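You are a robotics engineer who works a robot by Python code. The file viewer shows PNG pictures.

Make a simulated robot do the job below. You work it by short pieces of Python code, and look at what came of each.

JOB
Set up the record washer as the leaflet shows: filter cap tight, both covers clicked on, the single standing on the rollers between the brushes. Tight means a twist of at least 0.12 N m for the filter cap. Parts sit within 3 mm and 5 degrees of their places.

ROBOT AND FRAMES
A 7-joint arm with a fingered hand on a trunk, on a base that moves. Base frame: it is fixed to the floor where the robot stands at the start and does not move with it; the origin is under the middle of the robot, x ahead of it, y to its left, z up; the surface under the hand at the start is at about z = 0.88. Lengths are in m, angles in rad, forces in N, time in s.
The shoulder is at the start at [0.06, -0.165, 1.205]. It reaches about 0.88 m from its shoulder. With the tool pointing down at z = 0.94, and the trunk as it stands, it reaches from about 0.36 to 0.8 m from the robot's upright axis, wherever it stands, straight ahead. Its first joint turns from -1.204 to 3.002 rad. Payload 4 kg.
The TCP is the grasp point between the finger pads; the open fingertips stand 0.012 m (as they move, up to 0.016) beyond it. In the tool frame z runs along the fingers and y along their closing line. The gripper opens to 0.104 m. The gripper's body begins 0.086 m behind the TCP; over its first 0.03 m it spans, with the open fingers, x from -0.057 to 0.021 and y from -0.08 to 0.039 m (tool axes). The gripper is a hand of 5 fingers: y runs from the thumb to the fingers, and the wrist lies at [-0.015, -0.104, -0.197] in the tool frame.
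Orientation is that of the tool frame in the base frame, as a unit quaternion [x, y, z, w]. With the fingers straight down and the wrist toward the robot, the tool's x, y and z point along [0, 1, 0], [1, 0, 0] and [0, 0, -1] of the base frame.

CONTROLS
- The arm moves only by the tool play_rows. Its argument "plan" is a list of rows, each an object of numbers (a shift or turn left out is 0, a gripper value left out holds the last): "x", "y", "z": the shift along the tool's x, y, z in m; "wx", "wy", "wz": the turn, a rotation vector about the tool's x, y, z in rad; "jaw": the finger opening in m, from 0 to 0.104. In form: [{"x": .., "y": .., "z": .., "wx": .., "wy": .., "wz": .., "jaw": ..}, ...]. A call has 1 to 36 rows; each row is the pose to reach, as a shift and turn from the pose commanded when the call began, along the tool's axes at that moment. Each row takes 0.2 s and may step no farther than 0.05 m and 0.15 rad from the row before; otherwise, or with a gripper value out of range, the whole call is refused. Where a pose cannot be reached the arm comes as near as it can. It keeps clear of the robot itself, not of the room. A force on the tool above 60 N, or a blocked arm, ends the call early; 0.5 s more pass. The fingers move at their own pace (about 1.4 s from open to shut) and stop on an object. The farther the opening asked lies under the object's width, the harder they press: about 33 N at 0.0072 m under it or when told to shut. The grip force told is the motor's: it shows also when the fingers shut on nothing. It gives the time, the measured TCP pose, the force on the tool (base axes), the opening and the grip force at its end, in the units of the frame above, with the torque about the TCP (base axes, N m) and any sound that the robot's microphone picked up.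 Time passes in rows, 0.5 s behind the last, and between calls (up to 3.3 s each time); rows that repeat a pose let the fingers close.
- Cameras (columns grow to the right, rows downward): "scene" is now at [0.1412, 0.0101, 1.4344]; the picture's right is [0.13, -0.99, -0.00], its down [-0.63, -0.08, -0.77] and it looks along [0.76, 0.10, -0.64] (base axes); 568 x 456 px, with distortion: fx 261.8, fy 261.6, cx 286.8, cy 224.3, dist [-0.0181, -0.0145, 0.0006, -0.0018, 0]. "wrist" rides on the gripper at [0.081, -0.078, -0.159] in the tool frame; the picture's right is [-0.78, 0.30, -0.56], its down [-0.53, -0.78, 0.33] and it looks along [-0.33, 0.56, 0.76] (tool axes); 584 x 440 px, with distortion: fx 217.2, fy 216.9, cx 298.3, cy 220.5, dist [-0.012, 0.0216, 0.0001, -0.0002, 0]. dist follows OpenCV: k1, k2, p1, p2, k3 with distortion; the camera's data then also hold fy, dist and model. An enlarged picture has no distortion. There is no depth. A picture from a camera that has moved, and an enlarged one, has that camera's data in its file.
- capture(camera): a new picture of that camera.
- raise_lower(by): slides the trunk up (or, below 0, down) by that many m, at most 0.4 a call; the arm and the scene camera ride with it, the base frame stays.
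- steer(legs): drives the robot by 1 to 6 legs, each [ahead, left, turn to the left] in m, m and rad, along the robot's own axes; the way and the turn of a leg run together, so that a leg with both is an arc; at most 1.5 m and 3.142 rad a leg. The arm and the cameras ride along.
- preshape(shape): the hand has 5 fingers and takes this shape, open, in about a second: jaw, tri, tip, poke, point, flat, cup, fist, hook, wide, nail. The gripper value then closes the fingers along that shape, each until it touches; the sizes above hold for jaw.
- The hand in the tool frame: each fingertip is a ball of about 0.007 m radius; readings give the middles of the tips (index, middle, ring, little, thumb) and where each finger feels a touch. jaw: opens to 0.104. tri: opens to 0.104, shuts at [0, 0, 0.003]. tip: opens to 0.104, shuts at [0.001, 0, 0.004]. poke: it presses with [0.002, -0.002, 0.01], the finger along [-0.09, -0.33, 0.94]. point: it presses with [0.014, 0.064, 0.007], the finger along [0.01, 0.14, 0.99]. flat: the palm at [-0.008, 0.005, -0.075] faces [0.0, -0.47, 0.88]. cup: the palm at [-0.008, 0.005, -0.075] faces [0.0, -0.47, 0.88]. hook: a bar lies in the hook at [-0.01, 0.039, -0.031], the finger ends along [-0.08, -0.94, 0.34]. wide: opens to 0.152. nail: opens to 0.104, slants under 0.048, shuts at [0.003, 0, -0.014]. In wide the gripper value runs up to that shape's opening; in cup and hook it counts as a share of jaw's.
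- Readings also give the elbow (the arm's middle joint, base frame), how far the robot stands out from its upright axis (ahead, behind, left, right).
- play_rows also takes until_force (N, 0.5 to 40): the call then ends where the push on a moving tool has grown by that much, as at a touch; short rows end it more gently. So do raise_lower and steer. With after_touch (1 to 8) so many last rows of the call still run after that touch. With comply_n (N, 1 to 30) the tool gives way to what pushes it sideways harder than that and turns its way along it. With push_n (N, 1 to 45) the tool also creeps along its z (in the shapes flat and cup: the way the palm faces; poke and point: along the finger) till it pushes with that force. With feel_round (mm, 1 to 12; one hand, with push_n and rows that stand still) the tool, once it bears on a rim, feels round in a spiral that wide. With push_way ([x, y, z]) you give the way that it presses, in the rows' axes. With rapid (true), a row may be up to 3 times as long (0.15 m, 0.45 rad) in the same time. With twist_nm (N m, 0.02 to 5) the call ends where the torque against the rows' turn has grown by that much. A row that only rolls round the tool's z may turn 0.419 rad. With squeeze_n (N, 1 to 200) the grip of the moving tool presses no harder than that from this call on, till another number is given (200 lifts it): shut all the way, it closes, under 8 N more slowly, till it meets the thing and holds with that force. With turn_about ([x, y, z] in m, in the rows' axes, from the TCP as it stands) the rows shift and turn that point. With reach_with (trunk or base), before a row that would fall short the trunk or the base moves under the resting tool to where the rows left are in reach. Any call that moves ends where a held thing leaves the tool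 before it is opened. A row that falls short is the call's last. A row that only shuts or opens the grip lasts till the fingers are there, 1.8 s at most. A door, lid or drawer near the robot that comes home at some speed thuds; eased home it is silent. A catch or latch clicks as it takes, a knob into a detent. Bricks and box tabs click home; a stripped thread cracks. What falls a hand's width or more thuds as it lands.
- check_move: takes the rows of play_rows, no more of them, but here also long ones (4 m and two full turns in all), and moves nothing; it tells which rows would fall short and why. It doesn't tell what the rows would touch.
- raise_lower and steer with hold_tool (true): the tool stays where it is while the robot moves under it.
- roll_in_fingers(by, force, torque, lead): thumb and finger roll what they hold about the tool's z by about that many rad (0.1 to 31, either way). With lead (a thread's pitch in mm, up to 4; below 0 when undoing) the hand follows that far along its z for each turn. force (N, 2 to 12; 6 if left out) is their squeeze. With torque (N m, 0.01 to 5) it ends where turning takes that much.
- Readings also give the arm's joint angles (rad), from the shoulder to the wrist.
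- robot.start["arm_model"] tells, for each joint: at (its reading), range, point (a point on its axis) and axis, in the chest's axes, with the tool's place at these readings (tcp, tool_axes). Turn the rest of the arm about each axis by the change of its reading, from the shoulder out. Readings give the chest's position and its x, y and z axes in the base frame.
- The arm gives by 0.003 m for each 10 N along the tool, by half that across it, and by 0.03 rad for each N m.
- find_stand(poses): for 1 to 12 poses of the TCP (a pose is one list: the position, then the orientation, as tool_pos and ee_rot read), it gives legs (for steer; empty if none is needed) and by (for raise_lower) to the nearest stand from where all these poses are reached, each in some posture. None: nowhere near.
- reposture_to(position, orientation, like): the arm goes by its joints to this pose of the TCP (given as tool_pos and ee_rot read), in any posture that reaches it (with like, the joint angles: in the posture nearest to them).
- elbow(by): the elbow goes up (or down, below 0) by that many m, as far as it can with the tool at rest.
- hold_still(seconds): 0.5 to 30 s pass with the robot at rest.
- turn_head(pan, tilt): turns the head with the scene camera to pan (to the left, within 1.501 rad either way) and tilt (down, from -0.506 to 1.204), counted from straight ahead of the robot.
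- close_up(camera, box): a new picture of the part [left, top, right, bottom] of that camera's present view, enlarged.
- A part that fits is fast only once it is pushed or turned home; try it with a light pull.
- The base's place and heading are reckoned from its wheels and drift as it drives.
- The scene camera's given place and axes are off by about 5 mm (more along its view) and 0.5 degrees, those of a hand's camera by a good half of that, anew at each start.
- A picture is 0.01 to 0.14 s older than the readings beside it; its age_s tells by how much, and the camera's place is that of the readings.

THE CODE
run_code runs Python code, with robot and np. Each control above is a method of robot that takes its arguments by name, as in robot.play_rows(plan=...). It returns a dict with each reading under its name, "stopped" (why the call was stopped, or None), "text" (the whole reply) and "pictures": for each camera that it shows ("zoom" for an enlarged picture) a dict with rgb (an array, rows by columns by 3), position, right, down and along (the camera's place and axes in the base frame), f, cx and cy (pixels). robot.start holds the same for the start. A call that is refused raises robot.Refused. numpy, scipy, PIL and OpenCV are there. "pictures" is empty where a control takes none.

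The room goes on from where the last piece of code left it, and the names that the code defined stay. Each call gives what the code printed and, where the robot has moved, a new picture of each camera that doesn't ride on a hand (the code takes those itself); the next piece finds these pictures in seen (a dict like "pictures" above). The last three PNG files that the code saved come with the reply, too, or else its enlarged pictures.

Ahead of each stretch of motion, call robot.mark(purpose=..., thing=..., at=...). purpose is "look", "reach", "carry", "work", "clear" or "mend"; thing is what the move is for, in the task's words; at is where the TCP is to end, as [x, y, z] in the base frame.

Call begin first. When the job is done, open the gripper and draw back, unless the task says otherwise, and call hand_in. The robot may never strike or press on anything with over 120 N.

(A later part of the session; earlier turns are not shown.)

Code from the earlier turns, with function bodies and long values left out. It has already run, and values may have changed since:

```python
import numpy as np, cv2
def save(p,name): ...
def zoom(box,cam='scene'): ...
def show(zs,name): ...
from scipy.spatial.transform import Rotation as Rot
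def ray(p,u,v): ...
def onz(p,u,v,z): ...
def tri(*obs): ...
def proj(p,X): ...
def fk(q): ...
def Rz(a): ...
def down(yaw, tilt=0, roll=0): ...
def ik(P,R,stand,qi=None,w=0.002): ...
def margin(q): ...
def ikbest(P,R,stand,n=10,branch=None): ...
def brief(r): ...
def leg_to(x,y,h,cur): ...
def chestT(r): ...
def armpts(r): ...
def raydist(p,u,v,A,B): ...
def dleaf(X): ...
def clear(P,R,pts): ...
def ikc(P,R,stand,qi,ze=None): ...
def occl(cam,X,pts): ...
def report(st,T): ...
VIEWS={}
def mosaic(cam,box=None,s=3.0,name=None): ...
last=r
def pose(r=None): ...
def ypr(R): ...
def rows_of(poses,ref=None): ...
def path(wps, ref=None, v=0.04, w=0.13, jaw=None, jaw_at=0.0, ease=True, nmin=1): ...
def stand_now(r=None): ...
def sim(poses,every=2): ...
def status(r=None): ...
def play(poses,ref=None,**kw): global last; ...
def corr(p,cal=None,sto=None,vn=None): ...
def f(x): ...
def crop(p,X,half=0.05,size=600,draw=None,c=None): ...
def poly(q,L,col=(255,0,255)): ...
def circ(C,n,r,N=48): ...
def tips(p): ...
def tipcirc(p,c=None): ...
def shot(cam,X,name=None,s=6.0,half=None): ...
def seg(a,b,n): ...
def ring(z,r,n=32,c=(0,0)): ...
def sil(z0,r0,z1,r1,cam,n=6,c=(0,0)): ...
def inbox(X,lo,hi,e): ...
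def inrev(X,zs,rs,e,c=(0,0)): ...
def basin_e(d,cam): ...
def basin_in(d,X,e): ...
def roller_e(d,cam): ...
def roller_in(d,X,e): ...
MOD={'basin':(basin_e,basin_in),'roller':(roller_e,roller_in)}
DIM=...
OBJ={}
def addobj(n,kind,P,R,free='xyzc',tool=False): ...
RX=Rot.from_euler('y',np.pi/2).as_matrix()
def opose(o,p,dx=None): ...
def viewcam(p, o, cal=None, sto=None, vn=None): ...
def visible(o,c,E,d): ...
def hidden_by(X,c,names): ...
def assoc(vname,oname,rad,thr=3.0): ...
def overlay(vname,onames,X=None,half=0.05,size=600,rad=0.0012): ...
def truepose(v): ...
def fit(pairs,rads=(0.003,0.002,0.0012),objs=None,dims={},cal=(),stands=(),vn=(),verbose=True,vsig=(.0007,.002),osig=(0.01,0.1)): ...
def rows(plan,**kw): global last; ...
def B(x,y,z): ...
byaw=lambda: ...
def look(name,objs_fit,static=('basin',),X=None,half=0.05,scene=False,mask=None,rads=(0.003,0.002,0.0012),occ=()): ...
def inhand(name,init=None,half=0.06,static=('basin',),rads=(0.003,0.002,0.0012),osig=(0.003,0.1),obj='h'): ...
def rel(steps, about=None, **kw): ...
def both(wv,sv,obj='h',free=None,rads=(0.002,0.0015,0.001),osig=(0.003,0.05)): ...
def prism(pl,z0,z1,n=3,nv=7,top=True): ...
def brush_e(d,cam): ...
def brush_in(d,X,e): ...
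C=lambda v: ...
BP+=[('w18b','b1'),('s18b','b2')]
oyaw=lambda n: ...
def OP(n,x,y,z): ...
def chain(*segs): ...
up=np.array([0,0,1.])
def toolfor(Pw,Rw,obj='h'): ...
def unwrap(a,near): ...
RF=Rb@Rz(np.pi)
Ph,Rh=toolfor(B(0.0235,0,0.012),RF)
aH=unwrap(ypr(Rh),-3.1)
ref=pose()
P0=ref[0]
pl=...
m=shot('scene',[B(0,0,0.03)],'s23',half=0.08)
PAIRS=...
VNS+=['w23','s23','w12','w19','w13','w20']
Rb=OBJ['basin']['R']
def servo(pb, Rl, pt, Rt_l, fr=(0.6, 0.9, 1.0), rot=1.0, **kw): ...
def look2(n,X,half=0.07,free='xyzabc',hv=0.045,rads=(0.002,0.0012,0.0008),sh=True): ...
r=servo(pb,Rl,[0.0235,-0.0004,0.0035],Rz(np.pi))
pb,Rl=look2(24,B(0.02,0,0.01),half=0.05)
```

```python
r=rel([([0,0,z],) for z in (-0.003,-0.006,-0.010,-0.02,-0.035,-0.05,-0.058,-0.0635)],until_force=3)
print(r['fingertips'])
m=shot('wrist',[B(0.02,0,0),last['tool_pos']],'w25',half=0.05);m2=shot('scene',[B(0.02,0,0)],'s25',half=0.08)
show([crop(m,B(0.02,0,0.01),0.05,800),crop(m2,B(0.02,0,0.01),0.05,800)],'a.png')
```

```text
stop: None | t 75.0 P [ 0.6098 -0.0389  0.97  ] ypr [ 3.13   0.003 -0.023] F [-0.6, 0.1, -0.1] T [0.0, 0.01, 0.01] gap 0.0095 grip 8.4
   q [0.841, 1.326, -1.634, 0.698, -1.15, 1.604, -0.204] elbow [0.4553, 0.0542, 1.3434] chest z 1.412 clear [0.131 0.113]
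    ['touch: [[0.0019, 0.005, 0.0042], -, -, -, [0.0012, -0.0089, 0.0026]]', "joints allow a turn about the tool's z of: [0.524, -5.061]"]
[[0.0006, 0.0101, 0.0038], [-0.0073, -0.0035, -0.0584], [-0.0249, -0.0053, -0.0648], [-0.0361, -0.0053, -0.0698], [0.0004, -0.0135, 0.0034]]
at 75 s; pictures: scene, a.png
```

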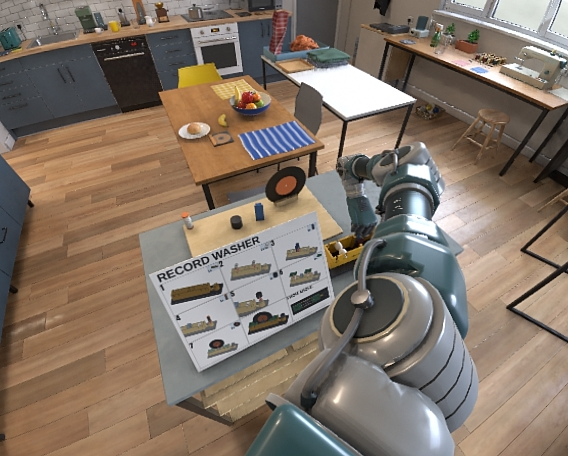

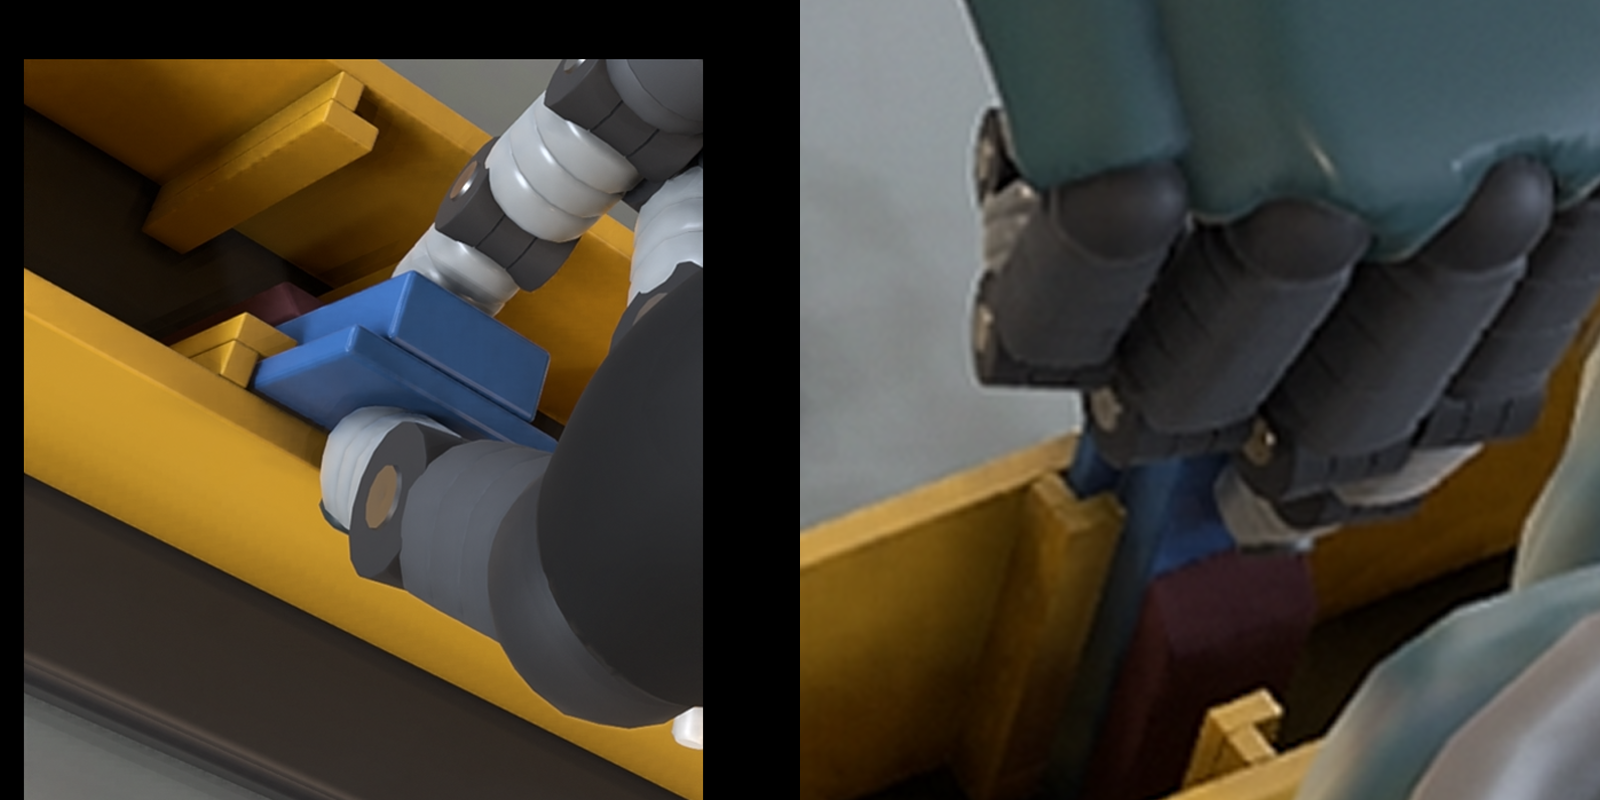

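```python
r=rel([([0,0,-0.0015],),([0,0,-0.003],)],until_force=3)
m=shot('wrist',[B(0.02,0,0),last['tool_pos']],'w26',half=0.07);m['occ']=['h']
fit([('w26','basin')],objs=[],vn=['w26'],rads=(0.003,0.002,0.0012),vsig=(.001,.002))
Pt,Rt=truepose('w26');OBJ['b1_old']=dict(OBJ['b1']);PAIRS=[(v,'b1_old' if o=='b1' else o) for v,o in PAIRS]
addobj('b1','brush',B(0.0235,0,-0.06),Rb@Rz(np.pi),free='xyzc');m['occ']=['b1']
_old_assoc_occ=None
VIEWS['w26']['occ']=['b1','basin']
fit([('w26','b1')],rads=(0.002,0.001),osig=(0.001,0.02));print(Rb.T@(OBJ['b1']['P']-OBJ['basin']['P']))
show([overlay('w26',['basin','b1'],B(0.02,0,0.01),0.045,800)],'a.png')
```

```text
stop: stopped in row 2: the force on the tool changed by as much as was asked; the commanded pose now lies on the row's line, as far along as the tool got | t 76.2 P [ 0.6099 -0.0392  0.9697] ypr [ 3.13   0.003 -0.023] F [0.2, 0.4, 2.8] T [0.04, -0.02, -0.01] gap 0.0095 grip 8.0
   q [0.84, 1.321, -1.634, 0.686, -1.15, 1.606, -0.209] elbow [0.4558, 0.0575, 1.3428] chest z 1.4115 clear [0.13  0.113]
    ['touch: [[0.001, 0.0065, 0.004], -, -, -, [0.0013, -0.0089, 0.0031]]', "joints allow a turn about the tool's z of: [0.349, -5.061]", "stopped in row 2: the force on the tool changed by as much as was asked; the commanded pose now lies on the row's line, as far along as the tool got"]
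w26/basin n110 0.44
vn w26 [-0.0003 -0.001  -0.0006 -0.0005  0.0007  0.0007]
w26/b1 n38 0.27
b1 P [ 0.6195 -0.0401  0.8972] x [-0.999 -0.034  0.   ] z [0. 0. 1.] sd [0.0004 0.0004 0.0007 0.0107]
[ 0.0231 -0.0002 -0.0595]
at 76 s; pictures: scene, a.png
```

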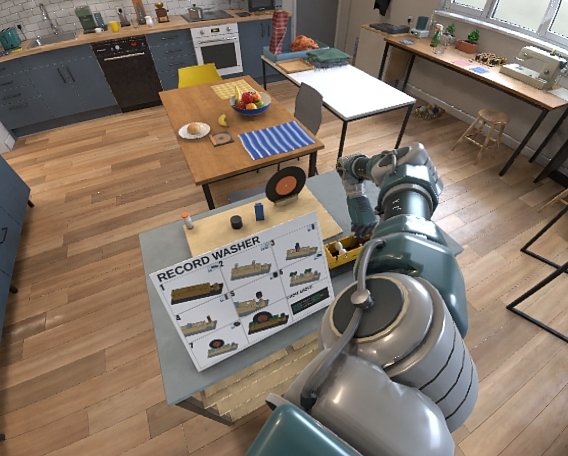

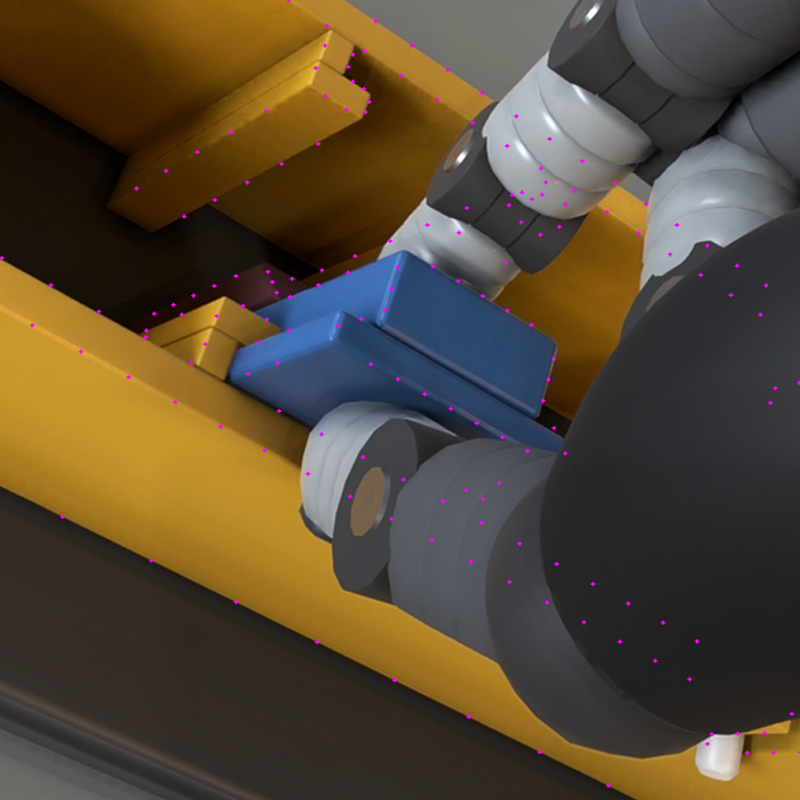

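```python
P0=pose()[0];aF=unwrap(ypr(pose()[1]),-3.1)
g2=OP('b2',0.007,0,0.0765)
for roll in(0.35,-0.35):
    a2=(oyaw('b2'),0,roll);a0=(byaw(),0,roll)
    print('roll',roll,'wrist offset',down(*a0)@[-0.015,-0.104,-0.197])
    sim(chain([(P0+0.05*up,aF),([0.76,0.04,1.05],(-1.6,0,roll/2)),(g2+0.04*up,a2),(g2,a2)],[(g2+0.07*up,a2),([0.78,0.02,1.07],a2),(B(-0.0165,0,0.11),a0),(B(-0.0165,0,0.02),a0)]),3)
```

```text
roll 0.35 wrist offset [-0.1027 -0.0833  0.1799]
0 [ 0.61  -0.039  0.989] e0.0000 [ 0.87  1.37 -1.62  0.76 -1.17  1.63 -0.17] [0.45 0.04 1.36] m0.38 [0.139 0.113]
3 [ 0.638 -0.028  1.038] e0.0000 [ 1.03  1.43 -1.57  0.95 -1.46  1.72 -0.23] [0.45 0.03 1.38] m0.29 [0.143 0.1  ]
6 [ 0.675 -0.011  1.045] e0.0000 [ 1.09  1.41 -1.58  1.08 -1.72  1.69 -0.39] [0.45 0.04 1.38] m0.32 [0.123 0.09 ]
9 [0.712 0.008 1.048] e0.0000 [ 1.13  1.41 -1.59  1.21 -1.94  1.59 -0.55] [0.46 0.04 1.38] m0.41 [0.11  0.083]
12 [0.748 0.031 1.05 ] e0.0000 [ 1.14  1.43 -1.6   1.33 -2.12  1.44 -0.73] [0.45 0.04 1.38] m0.57 [0.1   0.082]
15 [0.781 0.064 1.049] e0.0000 [ 1.14  1.45 -1.62  1.41 -2.27  1.22 -0.9 ] [0.45 0.03 1.39] m0.59 [0.091 0.081]
18 [0.811 0.113 1.045] e0.0000 [ 1.13  1.44 -1.62  1.43 -2.36  0.97 -1.1 ] [0.45 0.03 1.38] m0.50 [0.084 0.079]
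21 [0.841 0.168 1.037] e0.0000 [ 1.12  1.38 -1.63  1.35 -2.32  0.66 -1.39] [0.46 0.05 1.38] m0.54 [0.081 0.083]
24 [0.869 0.227 1.006] e0.0000 [ 1.11  1.23 -1.67  1.09 -1.86  0.33 -2.06] [0.49 0.08 1.35] m0.89 [0.071 0.1  ]
27 [0.869 0.227 0.986] e0.0000 [ 1.07  1.19 -1.68  1.04 -1.84  0.29 -2.07] [0.49 0.09 1.34] m0.89 [0.058 0.096]
30 [0.852 0.168 1.057] e0.0000 [ 1.15  1.41 -1.64  1.21 -1.68  0.39 -2.29] [0.45 0.04 1.38] m0.71 [0.105 0.107]
33 [0.809 0.061 1.068] e0.0000 [ 1.09  1.6  -1.68  1.19 -1.07  0.33 -2.92] [0.41 0.   1.41] m0.08 [0.149 0.136]
36 [ 0.719 -0.007  1.07 ] e0.0090 [ 2.14  2.05 -2.26  1.38 -1.57  0.67 -2.95] [ 0.29 -0.04  1.32] m0.05 [0.189 0.127]
39 [ 0.606 -0.035  1.068] e0.0405 [ 1.69  2.26 -2.05  1.68 -1.57  0.54 -2.95] [ 0.2  -0.05  1.38] m0.05 [0.226 0.173]
42 [ 0.58  -0.041  0.99 ] e0.0500 [ 1.6   2.16 -2.32  1.63 -1.57  0.19 -2.95] [ 0.23 -0.05  1.39] m0.05 [0.209 0.168]
43 [ 0.58  -0.041  0.977] e0.0503 [ 1.62  2.13 -2.37  1.61 -1.57  0.15 -2.95] [ 0.23 -0.05  1.39] m0.05 [0.205 0.163]
roll -0.35 wrist offset [-0.1049  0.0518  0.1902]
0 [ 0.61  -0.039  0.989] e0.0000 [ 0.87  1.37 -1.62  0.76 -1.17  1.63 -0.17] [0.45 0.04 1.36] m0.38 [0.139 0.113]
3 [ 0.638 -0.028  1.038] e0.0000 [ 1.02  1.42 -1.57  0.89 -1.42  1.74 -0.3 ] [0.45 0.04 1.37] m0.27 [0.149 0.106]
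6 [ 0.676 -0.011  1.045] e0.0000 [ 1.1   1.35 -1.58  0.91 -1.64  1.74 -0.57] [0.47 0.05 1.37] m0.27 [0.135 0.102]
9 [0.712 0.008 1.048] e0.0000 [ 1.16  1.3  -1.6   0.93 -1.81  1.69 -0.85] [0.48 0.07 1.37] m0.32 [0.127 0.108]
12 [0.748 0.031 1.05 ] e0.0000 [ 1.21  1.25 -1.63  0.97 -1.96  1.6  -1.12] [0.49 0.08 1.37] m0.41 [0.124 0.117]
15 [0.781 0.064 1.049] e0.0000 [ 1.24  1.21 -1.66  1.02 -2.08  1.49 -1.36] [0.5  0.09 1.37] m0.52 [0.122 0.127]
18 [0.811 0.113 1.045] e0.0000 [ 1.26  1.16 -1.68  1.07 -2.18  1.37 -1.58] [0.51 0.11 1.36] m0.64 [0.119 0.145]
21 [0.841 0.168 1.037] e0.0000 [ 1.28  1.08 -1.71  1.09 -2.26  1.22 -1.8 ] [0.52 0.13 1.36] m0.60 [0.114 0.15 ]
24 [0.869 0.227 1.005] e0.0000 [ 1.24  0.97 -1.75  1.01 -2.32  1.01 -2.01] [0.53 0.16 1.34] m0.54 [0.093 0.142]
27 [0.869 0.227 0.986] e0.0000 [ 1.2   0.94 -1.75  0.95 -2.32  0.97 -2.  ] [0.53 0.17 1.33] m0.54 [0.079 0.138]
30 [0.852 0.168 1.057] e0.0000 [ 1.32  1.18 -1.74  1.21 -2.32  1.05 -2.08] [0.5  0.1  1.37] m0.54 [0.123 0.143]
33 [0.809 0.061 1.068] e0.0000 [ 1.31  1.45 -1.75  1.35 -2.32  0.93 -2.16] [0.45 0.03 1.39] m0.55 [0.114 0.111]
36 [ 0.719 -0.007  1.07 ] e0.0000 [ 1.27  1.76 -1.8   1.62 -2.4   0.81 -2.14] [ 0.36 -0.02  1.42] m0.46 [0.102 0.04 ]
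39 [ 0.606 -0.035  1.068] e0.0000 [ 1.24  2.09 -1.92  1.9  -2.61  0.61 -2.13] [ 0.26 -0.05  1.45] m0.25 [0.165 0.081]
42 [ 0.58  -0.041  0.99 ] e0.0000 [ 1.69  2.15 -2.36  1.81 -2.81  0.57 -2.2 ] [ 0.23 -0.05  1.38] m0.05 [0.155 0.072]
43 [ 0.58  -0.041  0.977] e0.0000 [ 1.79  2.18 -2.42  1.78 -2.81  0.57 -2.26] [ 0.22 -0.05  1.36] m0.05 [0.15  0.066]
at 76 s; pictures: none, as the robot has not moved
```

```python
def sim2(poses,st=None,q=None,every=3,quiet=False):
    q=np.array(last['joint angles']) if q is None else q;st=st or stand_now();worst=[0,9,9,9]
    for i,(P,R,j) in enumerate(poses):
        q,e,pts=ik(P,R,st,q,w=0.0005);c=clear(P,R,pts)
        worst=[max(worst[0],e),min(worst[1],margin(q)),min(worst[2],c[0]),min(worst[3],c[1])]
        if not quiet and(i%every==0 or i==len(poses)-1): print(i,np.round(P,3),'e%.4f'%e,q.round(2),pts[3].round(2),'m%.2f'%margin(q),np.round(c,3))
    print('   worst e,margin,clear',np.round(worst,3),'end q',q.round(2),'elbow',pts[3].round(2))
    return q
st=stand_now()
for dz in(0,-0.06,-0.11):
  for roll in(0,-0.12,-0.22):
    a2=(oyaw('b2'),0,roll);a0=(byaw(),0,roll);print('dz',dz,'roll',roll)
    sim2(chain([(P0+0.05*up,aF),([0.76,0.04,1.05],(-1.6,0,roll/2)),(g2+0.04*up,a2),(g2,a2)],[(g2+0.07*up,a2),([0.78,0.0,1.07],a2),(B(-0.0165,0,0.11),a0),(B(-0.0165,0,0.02),a0)]),st=(st[0],st[1],st[2],st[3]+dz),quiet=True)
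```

```text
dz 0 roll 0
   worst e,margin,clear [0.001 0.05  0.063 0.083] end q [ 0.74  1.86 -1.98  1.6  -1.36 -0.26 -2.95] elbow [ 0.35 -0.03  1.47]
dz 0 roll -0.12
   worst e,margin,clear [0.    0.219 0.065 0.063] end q [ 1.58  2.1  -2.35  1.67 -2.49  0.26 -2.3 ] elbow [ 0.24 -0.05  1.4 ]
dz 0 roll -0.22
   worst e,margin,clear [0.    0.131 0.066 0.046] end q [ 1.6   2.1  -2.36  1.73 -2.73  0.38 -2.12] elbow [ 0.24 -0.05  1.39]
dz -0.06 roll 0
   worst e,margin,clear [0.006 0.05  0.043 0.083] end q [ 1.12  2.09 -2.01  1.71 -1.57  0.08 -2.95] elbow [ 0.26 -0.05  1.41]
dz -0.06 roll -0.12
   worst e,margin,clear [0.    0.12  0.044 0.063] end q [ 1.43  2.18 -2.1   1.79 -2.19  0.34 -2.57] elbow [ 0.22 -0.05  1.37]
dz -0.06 roll -0.22
   worst e,margin,clear [0.    0.116 0.044 0.046] end q [ 1.47  2.19 -2.12  1.84 -2.45  0.45 -2.4 ] elbow [ 0.22 -0.05  1.36]
dz -0.11 roll 0
   worst e,margin,clear [0.011 0.05  0.088 0.083] end q [ 1.09  2.2  -1.87  1.8  -1.57  0.2  -2.95] elbow [ 0.23 -0.04  1.38]
dz -0.11 roll -0.12
   worst e,margin,clear [0.009 0.05  0.092 0.063] end q [-0.04  2.15 -1.42  1.86 -1.15 -0.4  -2.95] elbow [0.38 0.04 1.47]
dz -0.11 roll -0.22
   worst e,margin,clear [0.015 0.05  0.094 0.046] end q [ 0.92  2.17 -1.78  1.91 -2.59  0.3  -1.98] elbow [ 0.26 -0.04  1.41]
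at 76 s; pictures: none, as the robot has not moved
```

```python
roll=-0.17;a2=(oyaw('b2'),0,roll);a0=(byaw(),0,roll)
g2=OP('b2',0.007,0,0.0775)
robot.mark(purpose='clear',thing='first brush',at=(P0+0.04*up).round(4).tolist())
ref=pose()
pl=[(ref[0]+0.001*up,ref[1],0.026)]*3+[(ref[0]+0.012*up,ref[1],0.028),(ref[0]+0.035*up,ref[1],0.03)]
r=play(pl,ref)
m=look('w27',[],X=[B(0.02,0,0)],half=0.06,occ=['b1']);m['occ']=['b1','basin']
fit([('w27','b1')],rads=(0.002,0.001),osig=(0.001,0.02));print('b1',Rb.T@(OBJ['b1']['P']-OBJ['basin']['P']))
ov=overlay('w27',['basin','b1'],B(0.02,0,0.01),0.045,700)
robot.mark(purpose='reach',thing='second brush',at=g2.round(4).tolist())
ref=truepose('w27')
pl=path([(ref[0]+[0.03,0.01,0.03],(-2.85,0,0)),([0.76,0.04,1.05],(-1.6,0,roll/2)),(g2+0.035*up,a2)],ref=ref,w=0.14)
print(len(pl));r=play(pl,ref)
m=look('w28',[],static=('b2',),X=[OP('b2',0.01,0,0.04),last['tool_pos']],half=0.04,rads=(0.004,0.002,0.0012))
Pt,Rt=truepose('w28');print(Pt,ypr(Rt),'grip pt in tool',Rt.T@(g2-Pt))
show([ov,overlay('w28',['b2'],OP('b2',0.01,0,0.06),half=0.06,size=700)],'a.png')
```

```text
stop: None | t 78.3 P [ 0.6109 -0.04    1.0042] ypr [ 3.13   0.003 -0.023] F [0.4, -0.1, -0.9] T [0.03, -0.03, 0.0] gap 0.0293 grip 0.1
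   q [0.908, 1.417, -1.609, 0.824, -1.208, 1.655, -0.145] elbow [0.444, 0.0357, 1.3678] chest z 1.4125 clear [0.149 0.113]
    ["joints allow a turn about the tool's z of: [3.142, -4.189]"]
w27/basin n94 0.30
vn w27 [-0.0003 -0.0002 -0.0006 -0.0001 -0.0001 -0.0009]
w27/b1 n38 0.30
b1 P [ 0.6194 -0.0398  0.8977] x [-0.999 -0.033  0.   ] z [0. 0. 1.] sd [0.0003 0.0003 0.0008 0.0103]
b1 [ 0.023   0.0001 -0.059 ]
23
stop: None | t 83.3 P [0.87   0.2291 1.0021] ypr [-0.231 -0.011 -0.172] F [0.0, -1.1, -0.2] T [0.01, 0.03, -0.04] gap 0.0293 grip 0.0
   q [1.192, 1.065, -1.66, 1.077, -2.278, 0.883, -1.984] elbow [0.517, 0.1329, 1.3435] chest z 1.4131 clear [0.091 0.136]
    ["joints allow a turn about the tool's z of: [1.047, -0.524]"]
w28/b2 n84 0.41
vn w28 [-0.0007 -0.0012  0.0005 -0.0007  0.0012 -0.0002]
[0.8693 0.2279 1.0026] [-0.2316 -0.0124 -0.1733] grip pt in tool [0.0049 0.0009 0.035 ]
at 83 s; pictures: scene, a.png
```

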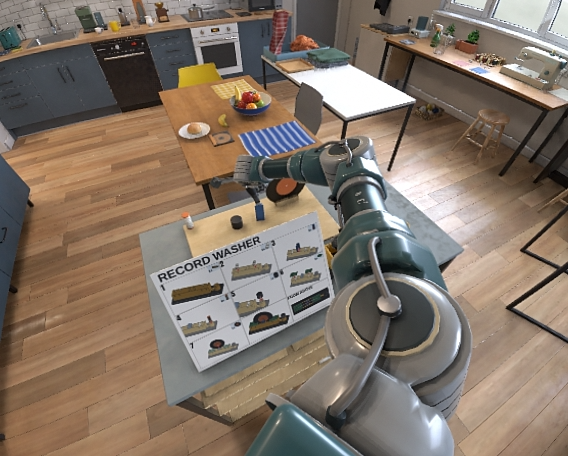

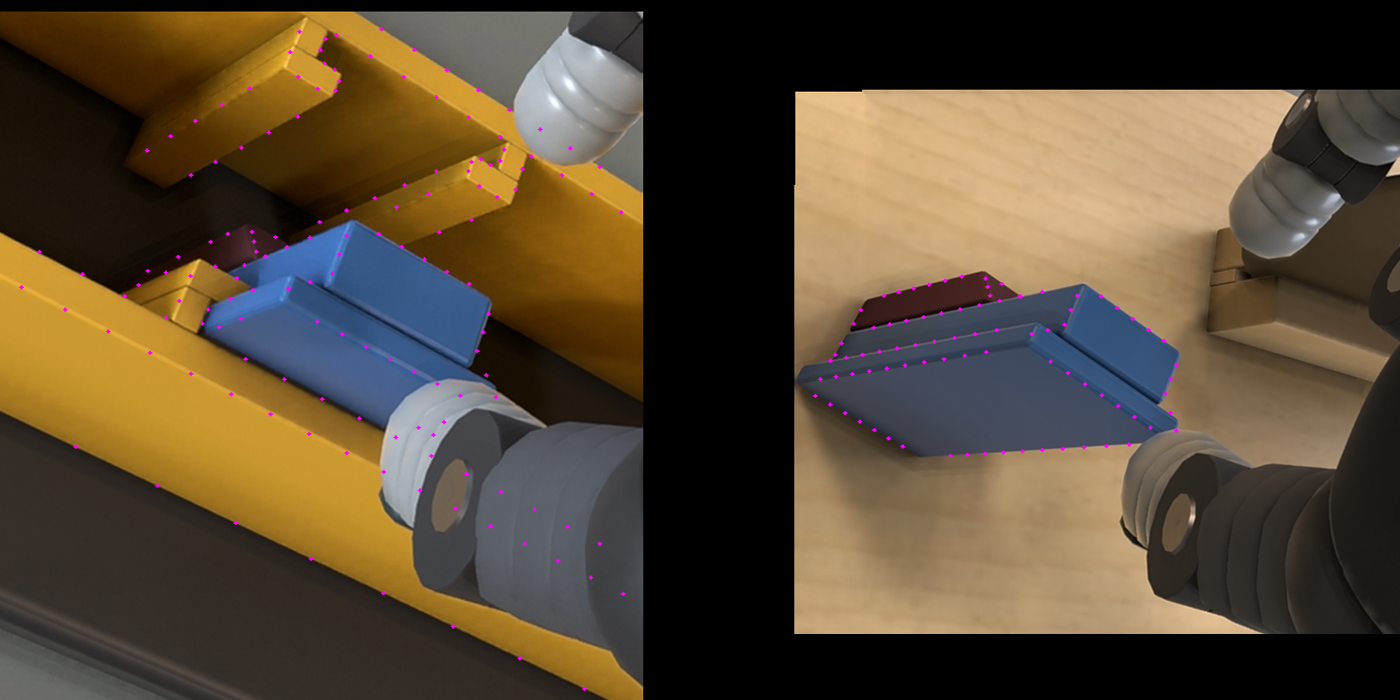

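```python
def rec_e(d,cam):
    s=np.sign(cam[2]);return np.vstack([ring(0,d['R'],72),ring(s*d['t'],d['rl'],36)])
def rec_in(d,X,e): return inrev(X,[-d['t']-.0004,d['t']+.0004],[d['R'],d['R']],e)&False
MOD['rec']=(rec_e,rec_in);DIM['rec']=dict(R=0.0875,rl=0.044,t=0.001)
addobj('rec','rec',[0.92,0.0946,0.979],Rz(0.065)@RX,free='xyzbc')
RP=[('s1','rec'),('s2','rec'),('s18b','rec'),('w3','rec')]
fit(RP,dims={'rec':'R rl'},rads=(0.005,0.003,0.002,0.0012))
m=shot('wrist',[[0.92,0.18,0.98],[0.92,0.1,1.06],[0.92,0.1,0.9]],'w28r',half=0.01);m['vn']=VIEWS['w28']['vn']
show([overlay(v,['rec'],half=0.12,size=450) for v,o in RP],'a.png');save(m,'b.png')
```

```text
s1/rec n104 0.28; s2/rec n104 0.20; s18b/rec n100 0.28; w3/rec n64 0.54
rec P [0.9208 0.096  0.9759] x [ 0.019 -0.    -1.   ] z [0.998 0.064 0.019] sd [0.0001 0.0001 0.0002 0.0019 0.0015]
rec {'R': 87.3, 'rl': 44.5, 't': 1.0}
at 83 s; pictures: a.png, b.png
```

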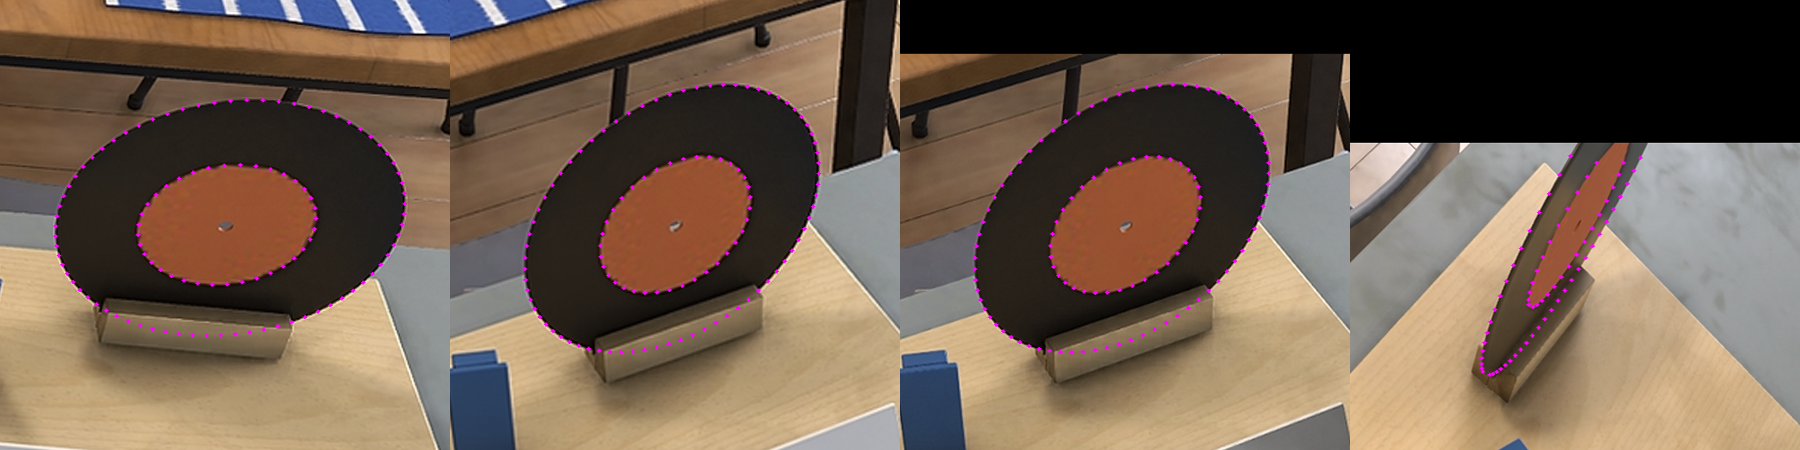

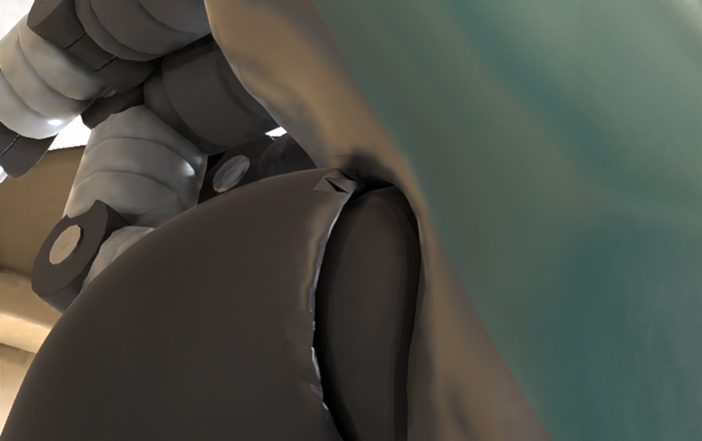

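```python
dw=Rt@(Rt.T@(g2-Pt)-[0.0005,-0.0006,0.001])
w=[0,0,0.005]
r=rel([(dw*0.45,w,0.026),(dw*0.8,w,0.026),(dw*0.95,w,0.026),(dw,w,0.026)])
m=look('w29',[],static=('b2',),X=[OP('b2',0.01,0,0.02),last['tool_pos']],half=0.03,rads=(0.003,0.002,0.0012))
Pt,Rt=truepose('w29');print(Pt,ypr(Rt),'grip pt in tool',Rt.T@(g2-Pt),r['fingertips'])
show([overlay('w29',['b2'],OP('b2',0.01,0,0.06),half=0.05,size=700)],'a.png')
```

```text
stop: None | t 84.5 P [0.87   0.226  0.9676] ypr [-0.225 -0.001 -0.171] F [-0.4, 0.2, 0.0] T [0.01, -0.04, 0.0] gap 0.0239 grip 0.1
   q [1.129, 1.014, -1.669, 0.991, -2.295, 0.803, -1.957] elbow [0.5181, 0.148, 1.3282] chest z 1.4131 clear [0.067 0.126]
    ["joints allow a turn about the tool's z of: [0.873, -0.349]"]
w29/b2 n84 0.25
vn w29 [ 0.0007  0.0004  0.0004 -0.0001 -0.0002 -0.0003]
[0.8707 0.2264 0.968 ] [-0.2251 -0.0004 -0.1711] grip pt in tool [ 0.     -0.0013  0.0008] [[0.0008, 0.0189, 0.004], [-0.0098, -0.0039, -0.047], [-0.0245, -0.007, -0.0554], [-0.0358, -0.008, -0.0613], [-0.0001, -0.0209, 0.0023]]
at 85 s; pictures: scene, a.png
```

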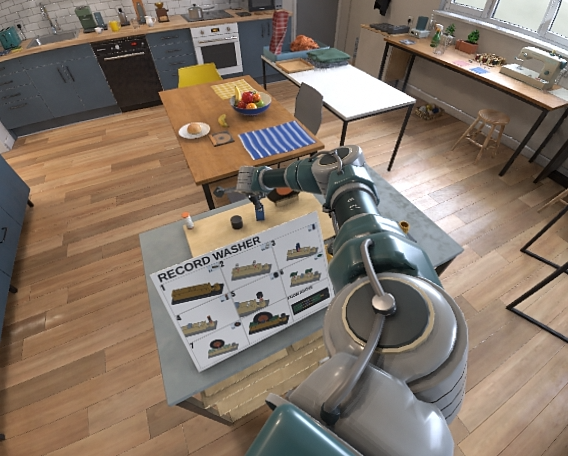

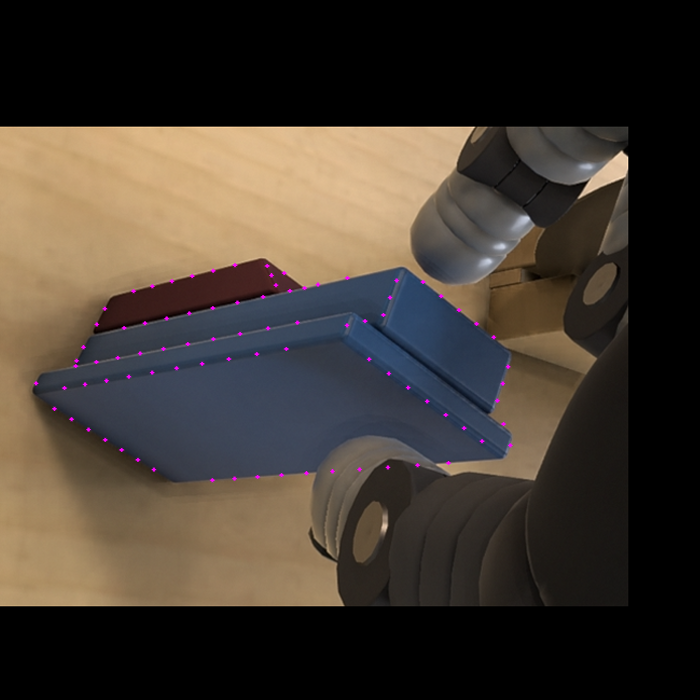

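```python
r=rows([dict(jaw=0.0)],squeeze_n=8);print(r['fingertips'])
addobj('h','brush',Rt.T@(OBJ['b2']['P']-Pt),Rt.T@OBJ['b2']['R'],free='xyzabc',tool=True);print(OBJ['h']['P'],OBJ['h']['R'][:,2])
m=shot('wrist',[OP('b2',0.01,0,0.02),last['tool_pos']],'w30',half=0.03)
fit([('w30','h')],rads=(0.002,0.0012,0.0008),osig=(0.002,0.05))
Ph,Rh=toolfor(B(-0.0235,0,0.012),Rb);aH=tuple(ypr(Rh));print(Ph,aH)
ref=pose();P0=ref[0];aa=tuple(ypr(ref[1]))
pl=path([(P0+[-0.005,0,0.035],aa),([0.82,0.16,1.05],aa),([0.775,0.02,1.075],aa),([0.70,-0.045,1.08],aH),(Ph+[0.004,-0.003,0.028],aH),(Ph,aH)],ref=ref,v=0.04)
print(len(pl));sim2(pl,every=2)
print(robot.check_move(plan=rows_of(pl,ref))['text'])
```

```text
stop: None | t 86.0 P [0.8701 0.2264 0.9673] ypr [-0.225 -0.001 -0.171] F [0.1, 1.6, 0.4] T [0.01, -0.03, 0.0] gap 0.0087 grip 8.5
   q [1.129, 1.014, -1.669, 0.99, -2.297, 0.803, -1.957] elbow [0.5205, 0.1512, 1.3255] chest z 1.4131 clear [0.067 0.127]
    ['mean force: [0.24, -0.21, 0.03]', 'touch: [[0.001, 0.0067, 0.0045], -, -, -, [-0.0002, -0.0081, 0.0031]]', "joints allow a turn about the tool's z of: [0.873, -0.349]"]
[[0.0013, 0.0094, 0.0045], [-0.0083, -0.0044, -0.0531], [-0.0244, -0.0074, -0.061], [-0.0362, -0.0077, -0.0669], [-0.0004, -0.014, 0.003]]
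[ 0.0133 -0.0083  0.0772] [-0.1703 -0.0004 -0.9854]
w30/h n80 0.40
h P [ 0.0133 -0.0094  0.0772] x [0.042 0.999 0.004] z [-0.175  0.011 -0.985] sd [0.0003 0.0003 0.001  0.0044 0.0055 0.0072]
[ 0.5814 -0.0406  1.0471] (np.float64(-0.024278522950267237), np.float64(0.01077864255720229), np.float64(-0.17577520326420887))
15
0 [0.868 0.226 0.987] e0.0000 [ 1.15  1.04 -1.66  1.03 -2.29  0.83 -1.97] [0.52 0.14 1.34] m0.58 [0.079 0.128]
2 [0.836 0.189 1.039] e0.0000 [ 1.21  1.26 -1.65  1.31 -2.31  0.92 -1.97] [0.49 0.08 1.37] m0.55 [0.105 0.115]
4 [0.806 0.12  1.06 ] e0.0000 [ 1.21  1.45 -1.65  1.42 -2.28  0.87 -2.04] [0.45 0.03 1.39] m0.59 [0.108 0.104]
6 [0.786 0.045 1.072] e0.0000 [ 1.2   1.59 -1.66  1.41 -2.19  0.75 -2.19] [0.41 0.01 1.41] m0.68 [0.117 0.11 ]
8 [ 0.744 -0.02   1.078] e0.0000 [ 1.17  1.76 -1.71  1.45 -2.06  0.56 -2.41] [ 0.36 -0.02  1.43] m0.59 [0.147 0.077]
10 [ 0.674 -0.045  1.08 ] e0.0000 [ 1.15  1.97 -1.79  1.62 -2.06  0.4  -2.51] [ 0.3  -0.04  1.46] m0.49 [0.178 0.079]
12 [ 0.596 -0.044  1.077] e0.0000 [ 1.25  2.17 -1.92  1.83 -2.27  0.4  -2.4 ] [ 0.23 -0.05  1.46] m0.40 [0.207 0.118]
14 [ 0.581 -0.041  1.047] e0.0000 [ 1.38  2.18 -2.07  1.83 -2.41  0.4  -2.33] [ 0.22 -0.05  1.44] m0.38 [0.198 0.113]
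   worst e,margin,clear [0.    0.375 0.079 0.075] end q [ 1.38  2.18 -2.07  1.83 -2.41  0.4  -2.33] elbow [ 0.22 -0.05  1.44]
every row is in reach
fingertips at the last pose, as now bent (base frame): [[0.592, -0.042, 1.043], [0.578, -0.04, 1.101], [0.574, -0.055, 1.112], [0.573, -0.065, 1.12], [0.568, -0.042, 1.044]]
at 86 s; pictures: scene, 327_zoom.png
```

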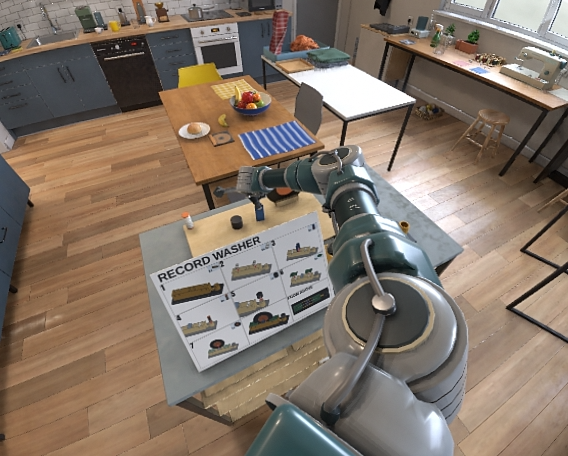

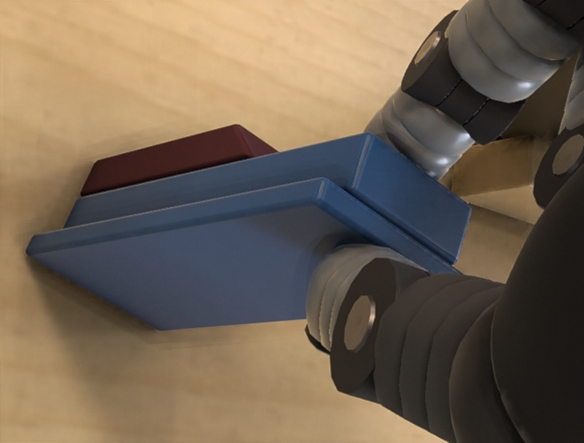

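```python
robot.mark(purpose='carry',thing='second brush',at=(Ph-[0,0,0.065]).round(4).tolist())
r=play(pl,ref);print(r['fingertips'])
def look2(n,X,half=0.07,free='xyzabc',hv=0.045,rads=(0.002,0.0012,0.0008),sh=True,occ=(),scene=True):
    m=shot('wrist',[X,last['tool_pos']],'w%s'%n,half=half);m['occ']=['h']+list(occ)
    fit([('w%s'%n,'basin')],objs=[],vn=['w%s'%n],rads=(0.003,0.002,0.0012),vsig=(.001,.002),verbose=False)
    fit([('w%s'%n,'h')],rads=(0.003,0.002,0.0012),osig=(0.002,0.05),verbose=False)
    m=shot('scene',[X],'s%s'%n,half=0.08);m['occ']=['h']+list(occ)
    out=both('w%s'%n,'s%s'%n,free=free,rads=rads,occ=occ,scene=scene)
    if sh: show([overlay('w%s'%n,['basin','tmp'],X,hv,800),overlay('s%s'%n,['basin','tmp'],X,hv,800)],'a.png')
    return out
def both(wv,sv,obj='h',free=None,rads=(0.002,0.0015,0.001),osig=(0.003,0.05),occ=(),scene=True):
    if scene: fit([(sv,'basin')],objs=[],vn=[sv],rads=(0.003,0.002,0.0012),vsig=(.001,.003),verbose=False)
    Pt,Rt=truepose(wv);h=OBJ[obj]
    addobj('tmp',h['kind'],Pt+Rt@h['P'],Rt@h['R'],free=free or 'xyzbc')
    vs=[wv,sv] if scene else [wv]
    for v in vs: VIEWS[v]['occ']=['tmp','basin']+list(occ)
    fit([(v,o) for v in vs for o in('tmp','basin')],objs=['tmp'],vn=vs,rads=rads,osig=osig,vsig=(.001,.003))
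    Pt,Rt=truepose(wv);t=OBJ['tmp'];h['P']=Rt.T@(t['P']-Pt);h['R']=Rt.T@t['R']
    o=OBJ['basin'];pb=o['R'].T@(t['P']-o['P']);Rl=o['R'].T@t['R']
    print('IN BASIN',pb,'x',Rl[:,0],'z',Rl[:,2],'| in tool',h['P'])
    return pb,Rl
pb,Rl=look2(31,B(-0.02,0,0.015),half=0.07,hv=0.06,occ=['b1','r1','r2'])
```

```text
stop: None | t 90.3 P [ 0.5836 -0.0418  1.0474] ypr [-0.026  0.008 -0.17 ] F [0.2, -0.2, -0.1] T [-0.05, 0.0, 0.0] gap 0.0071 grip 7.9
   q [1.395, 2.18, -2.059, 1.829, -2.377, 0.408, -2.367] elbow [0.2192, -0.0462, 1.4384] chest z 1.4156 clear [0.201 0.112]
    ['touch: [[0.001, 0.0051, 0.0043], -, -, -, [-0.0009, -0.0079, 0.003]]', "joints allow a turn about the tool's z of: [6.109, -0.175]"]
[[0.0013, 0.0094, 0.0045], [-0.0081, -0.0028, -0.0587], [-0.0248, -0.0054, -0.0645], [-0.0364, -0.0058, -0.0708], [-0.0004, -0.014, 0.003]]
w31/tmp n78 0.34; w31/basin n191 0.26; s31/tmp n75 0.58; s31/basin n341 0.19
tmp P [ 0.5748 -0.041   0.9701] x [ 1.    -0.005  0.002] z [-0.002 -0.002  1.   ] sd [0.0004 0.0004 0.0008 0.0046 0.0038 0.0064]
vn w31 [ 0.0007 -0.     -0.      0.      0.0004  0.0007]
vn s31 [-0.0004  0.0001 -0.     -0.     -0.0006  0.0001]
IN BASIN [-0.0216 -0.0003  0.0134] x [ 0.9998 -0.0214  0.0016] z [-0.0016 -0.0019  1.    ] | in tool [ 0.0136 -0.0101  0.076 ]
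at 90 s; pictures: scene, a.png
```

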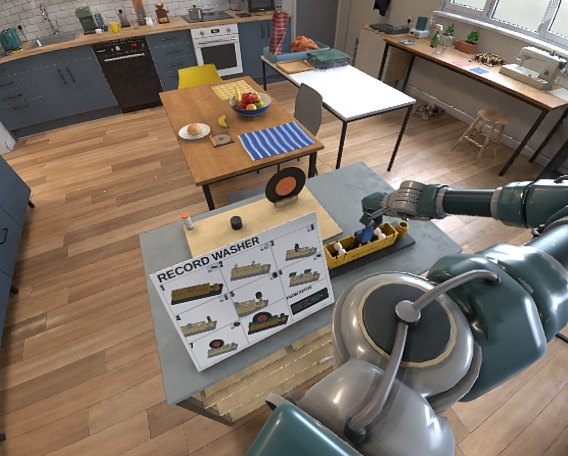

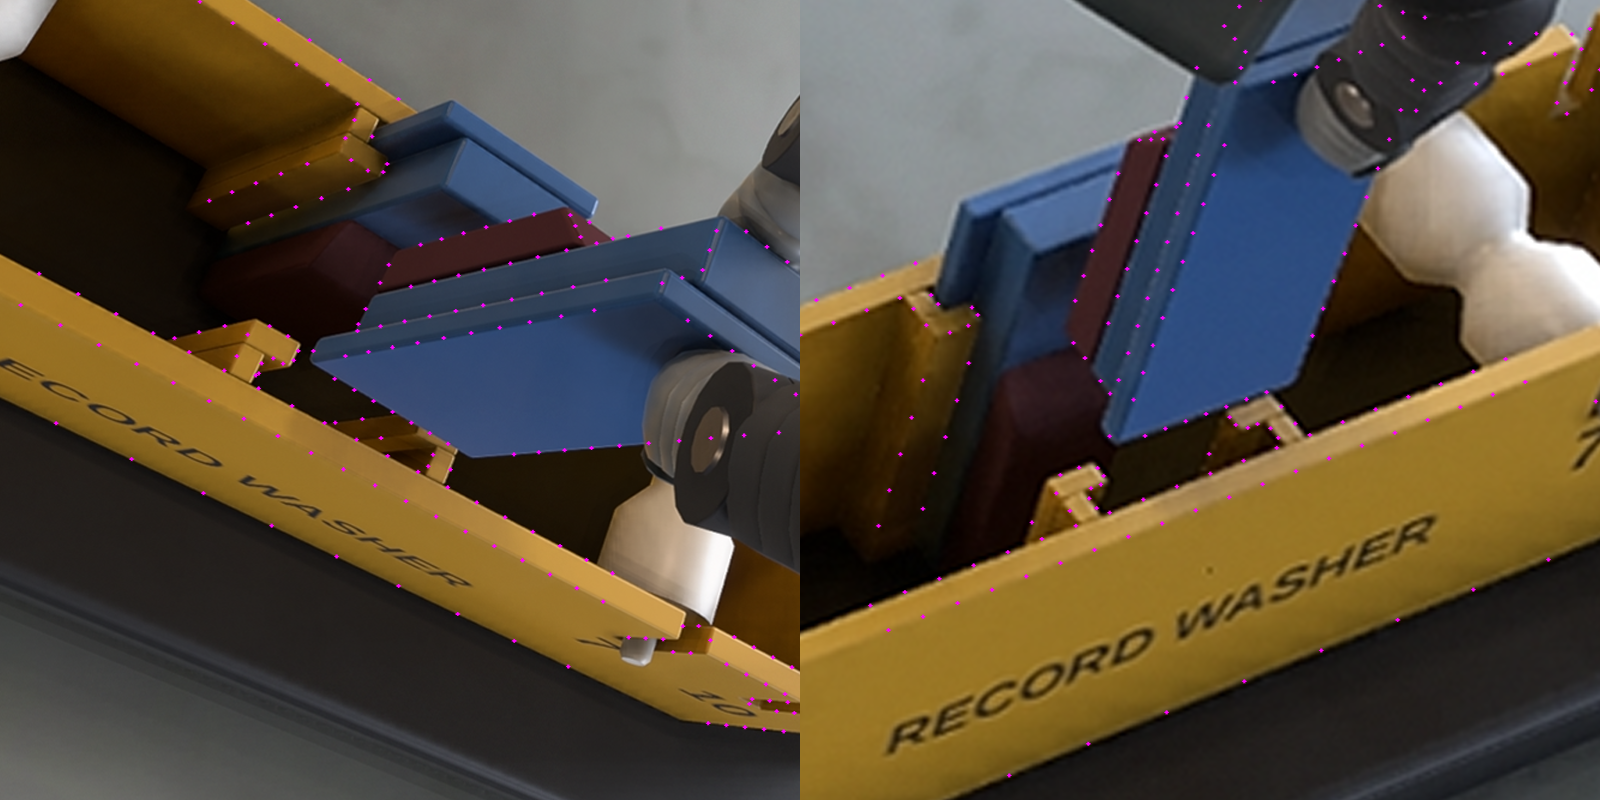

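```python
r=servo(pb,Rl,[-0.0230,0.0,0.0035],np.eye(3))
pb,Rl=look2(32,B(-0.02,0,0.01),half=0.06,occ=['b1','r1','r2'])
```

```text
d [-0.0014  0.0003 -0.0099] w [-0.0019  0.0016  0.0214]
stop: None | t 91.1 P [ 0.5817 -0.042   1.037 ] ypr [-0.004  0.002 -0.174] F [0.1, 0.5, -0.6] T [-0.04, 0.0, -0.02] gap 0.0071 grip 7.6
   q [1.412, 2.171, -2.096, 1.815, -2.407, 0.387, -2.365] elbow [0.2226, -0.0462, 1.433] chest z 1.4156 clear [0.199 0.111]
    ['touch: [[0.001, 0.0058, 0.0042], -, -, -, [-0.0003, -0.0078, 0.0027]]', "joints allow a turn about the tool's z of: [1.745, -0.175]"]
w32/tmp n78 0.34; w32/basin n176 0.27; s32/tmp n70 0.62; s32/basin n322 0.24
tmp P [ 0.5734 -0.0412  0.9595] x [ 1.     0.016 -0.003] z [0.003 0.002 1.   ] sd [0.0004 0.0005 0.0009 0.0047 0.004  0.0065]
vn w32 [ 0.0014  0.0004  0.0002  0.0001  0.0004 -0.0002]
vn s32 [ 0.     -0.0002 -0.0001  0.0002 -0.0004  0.0003]
IN BASIN [-0.0229 -0.0004  0.0028] x [ 1.     -0.0002 -0.0029] z [0.0029 0.0023 1.    ] | in tool [ 0.0139 -0.0098  0.0765]
at 91 s; pictures: scene, a.png
```

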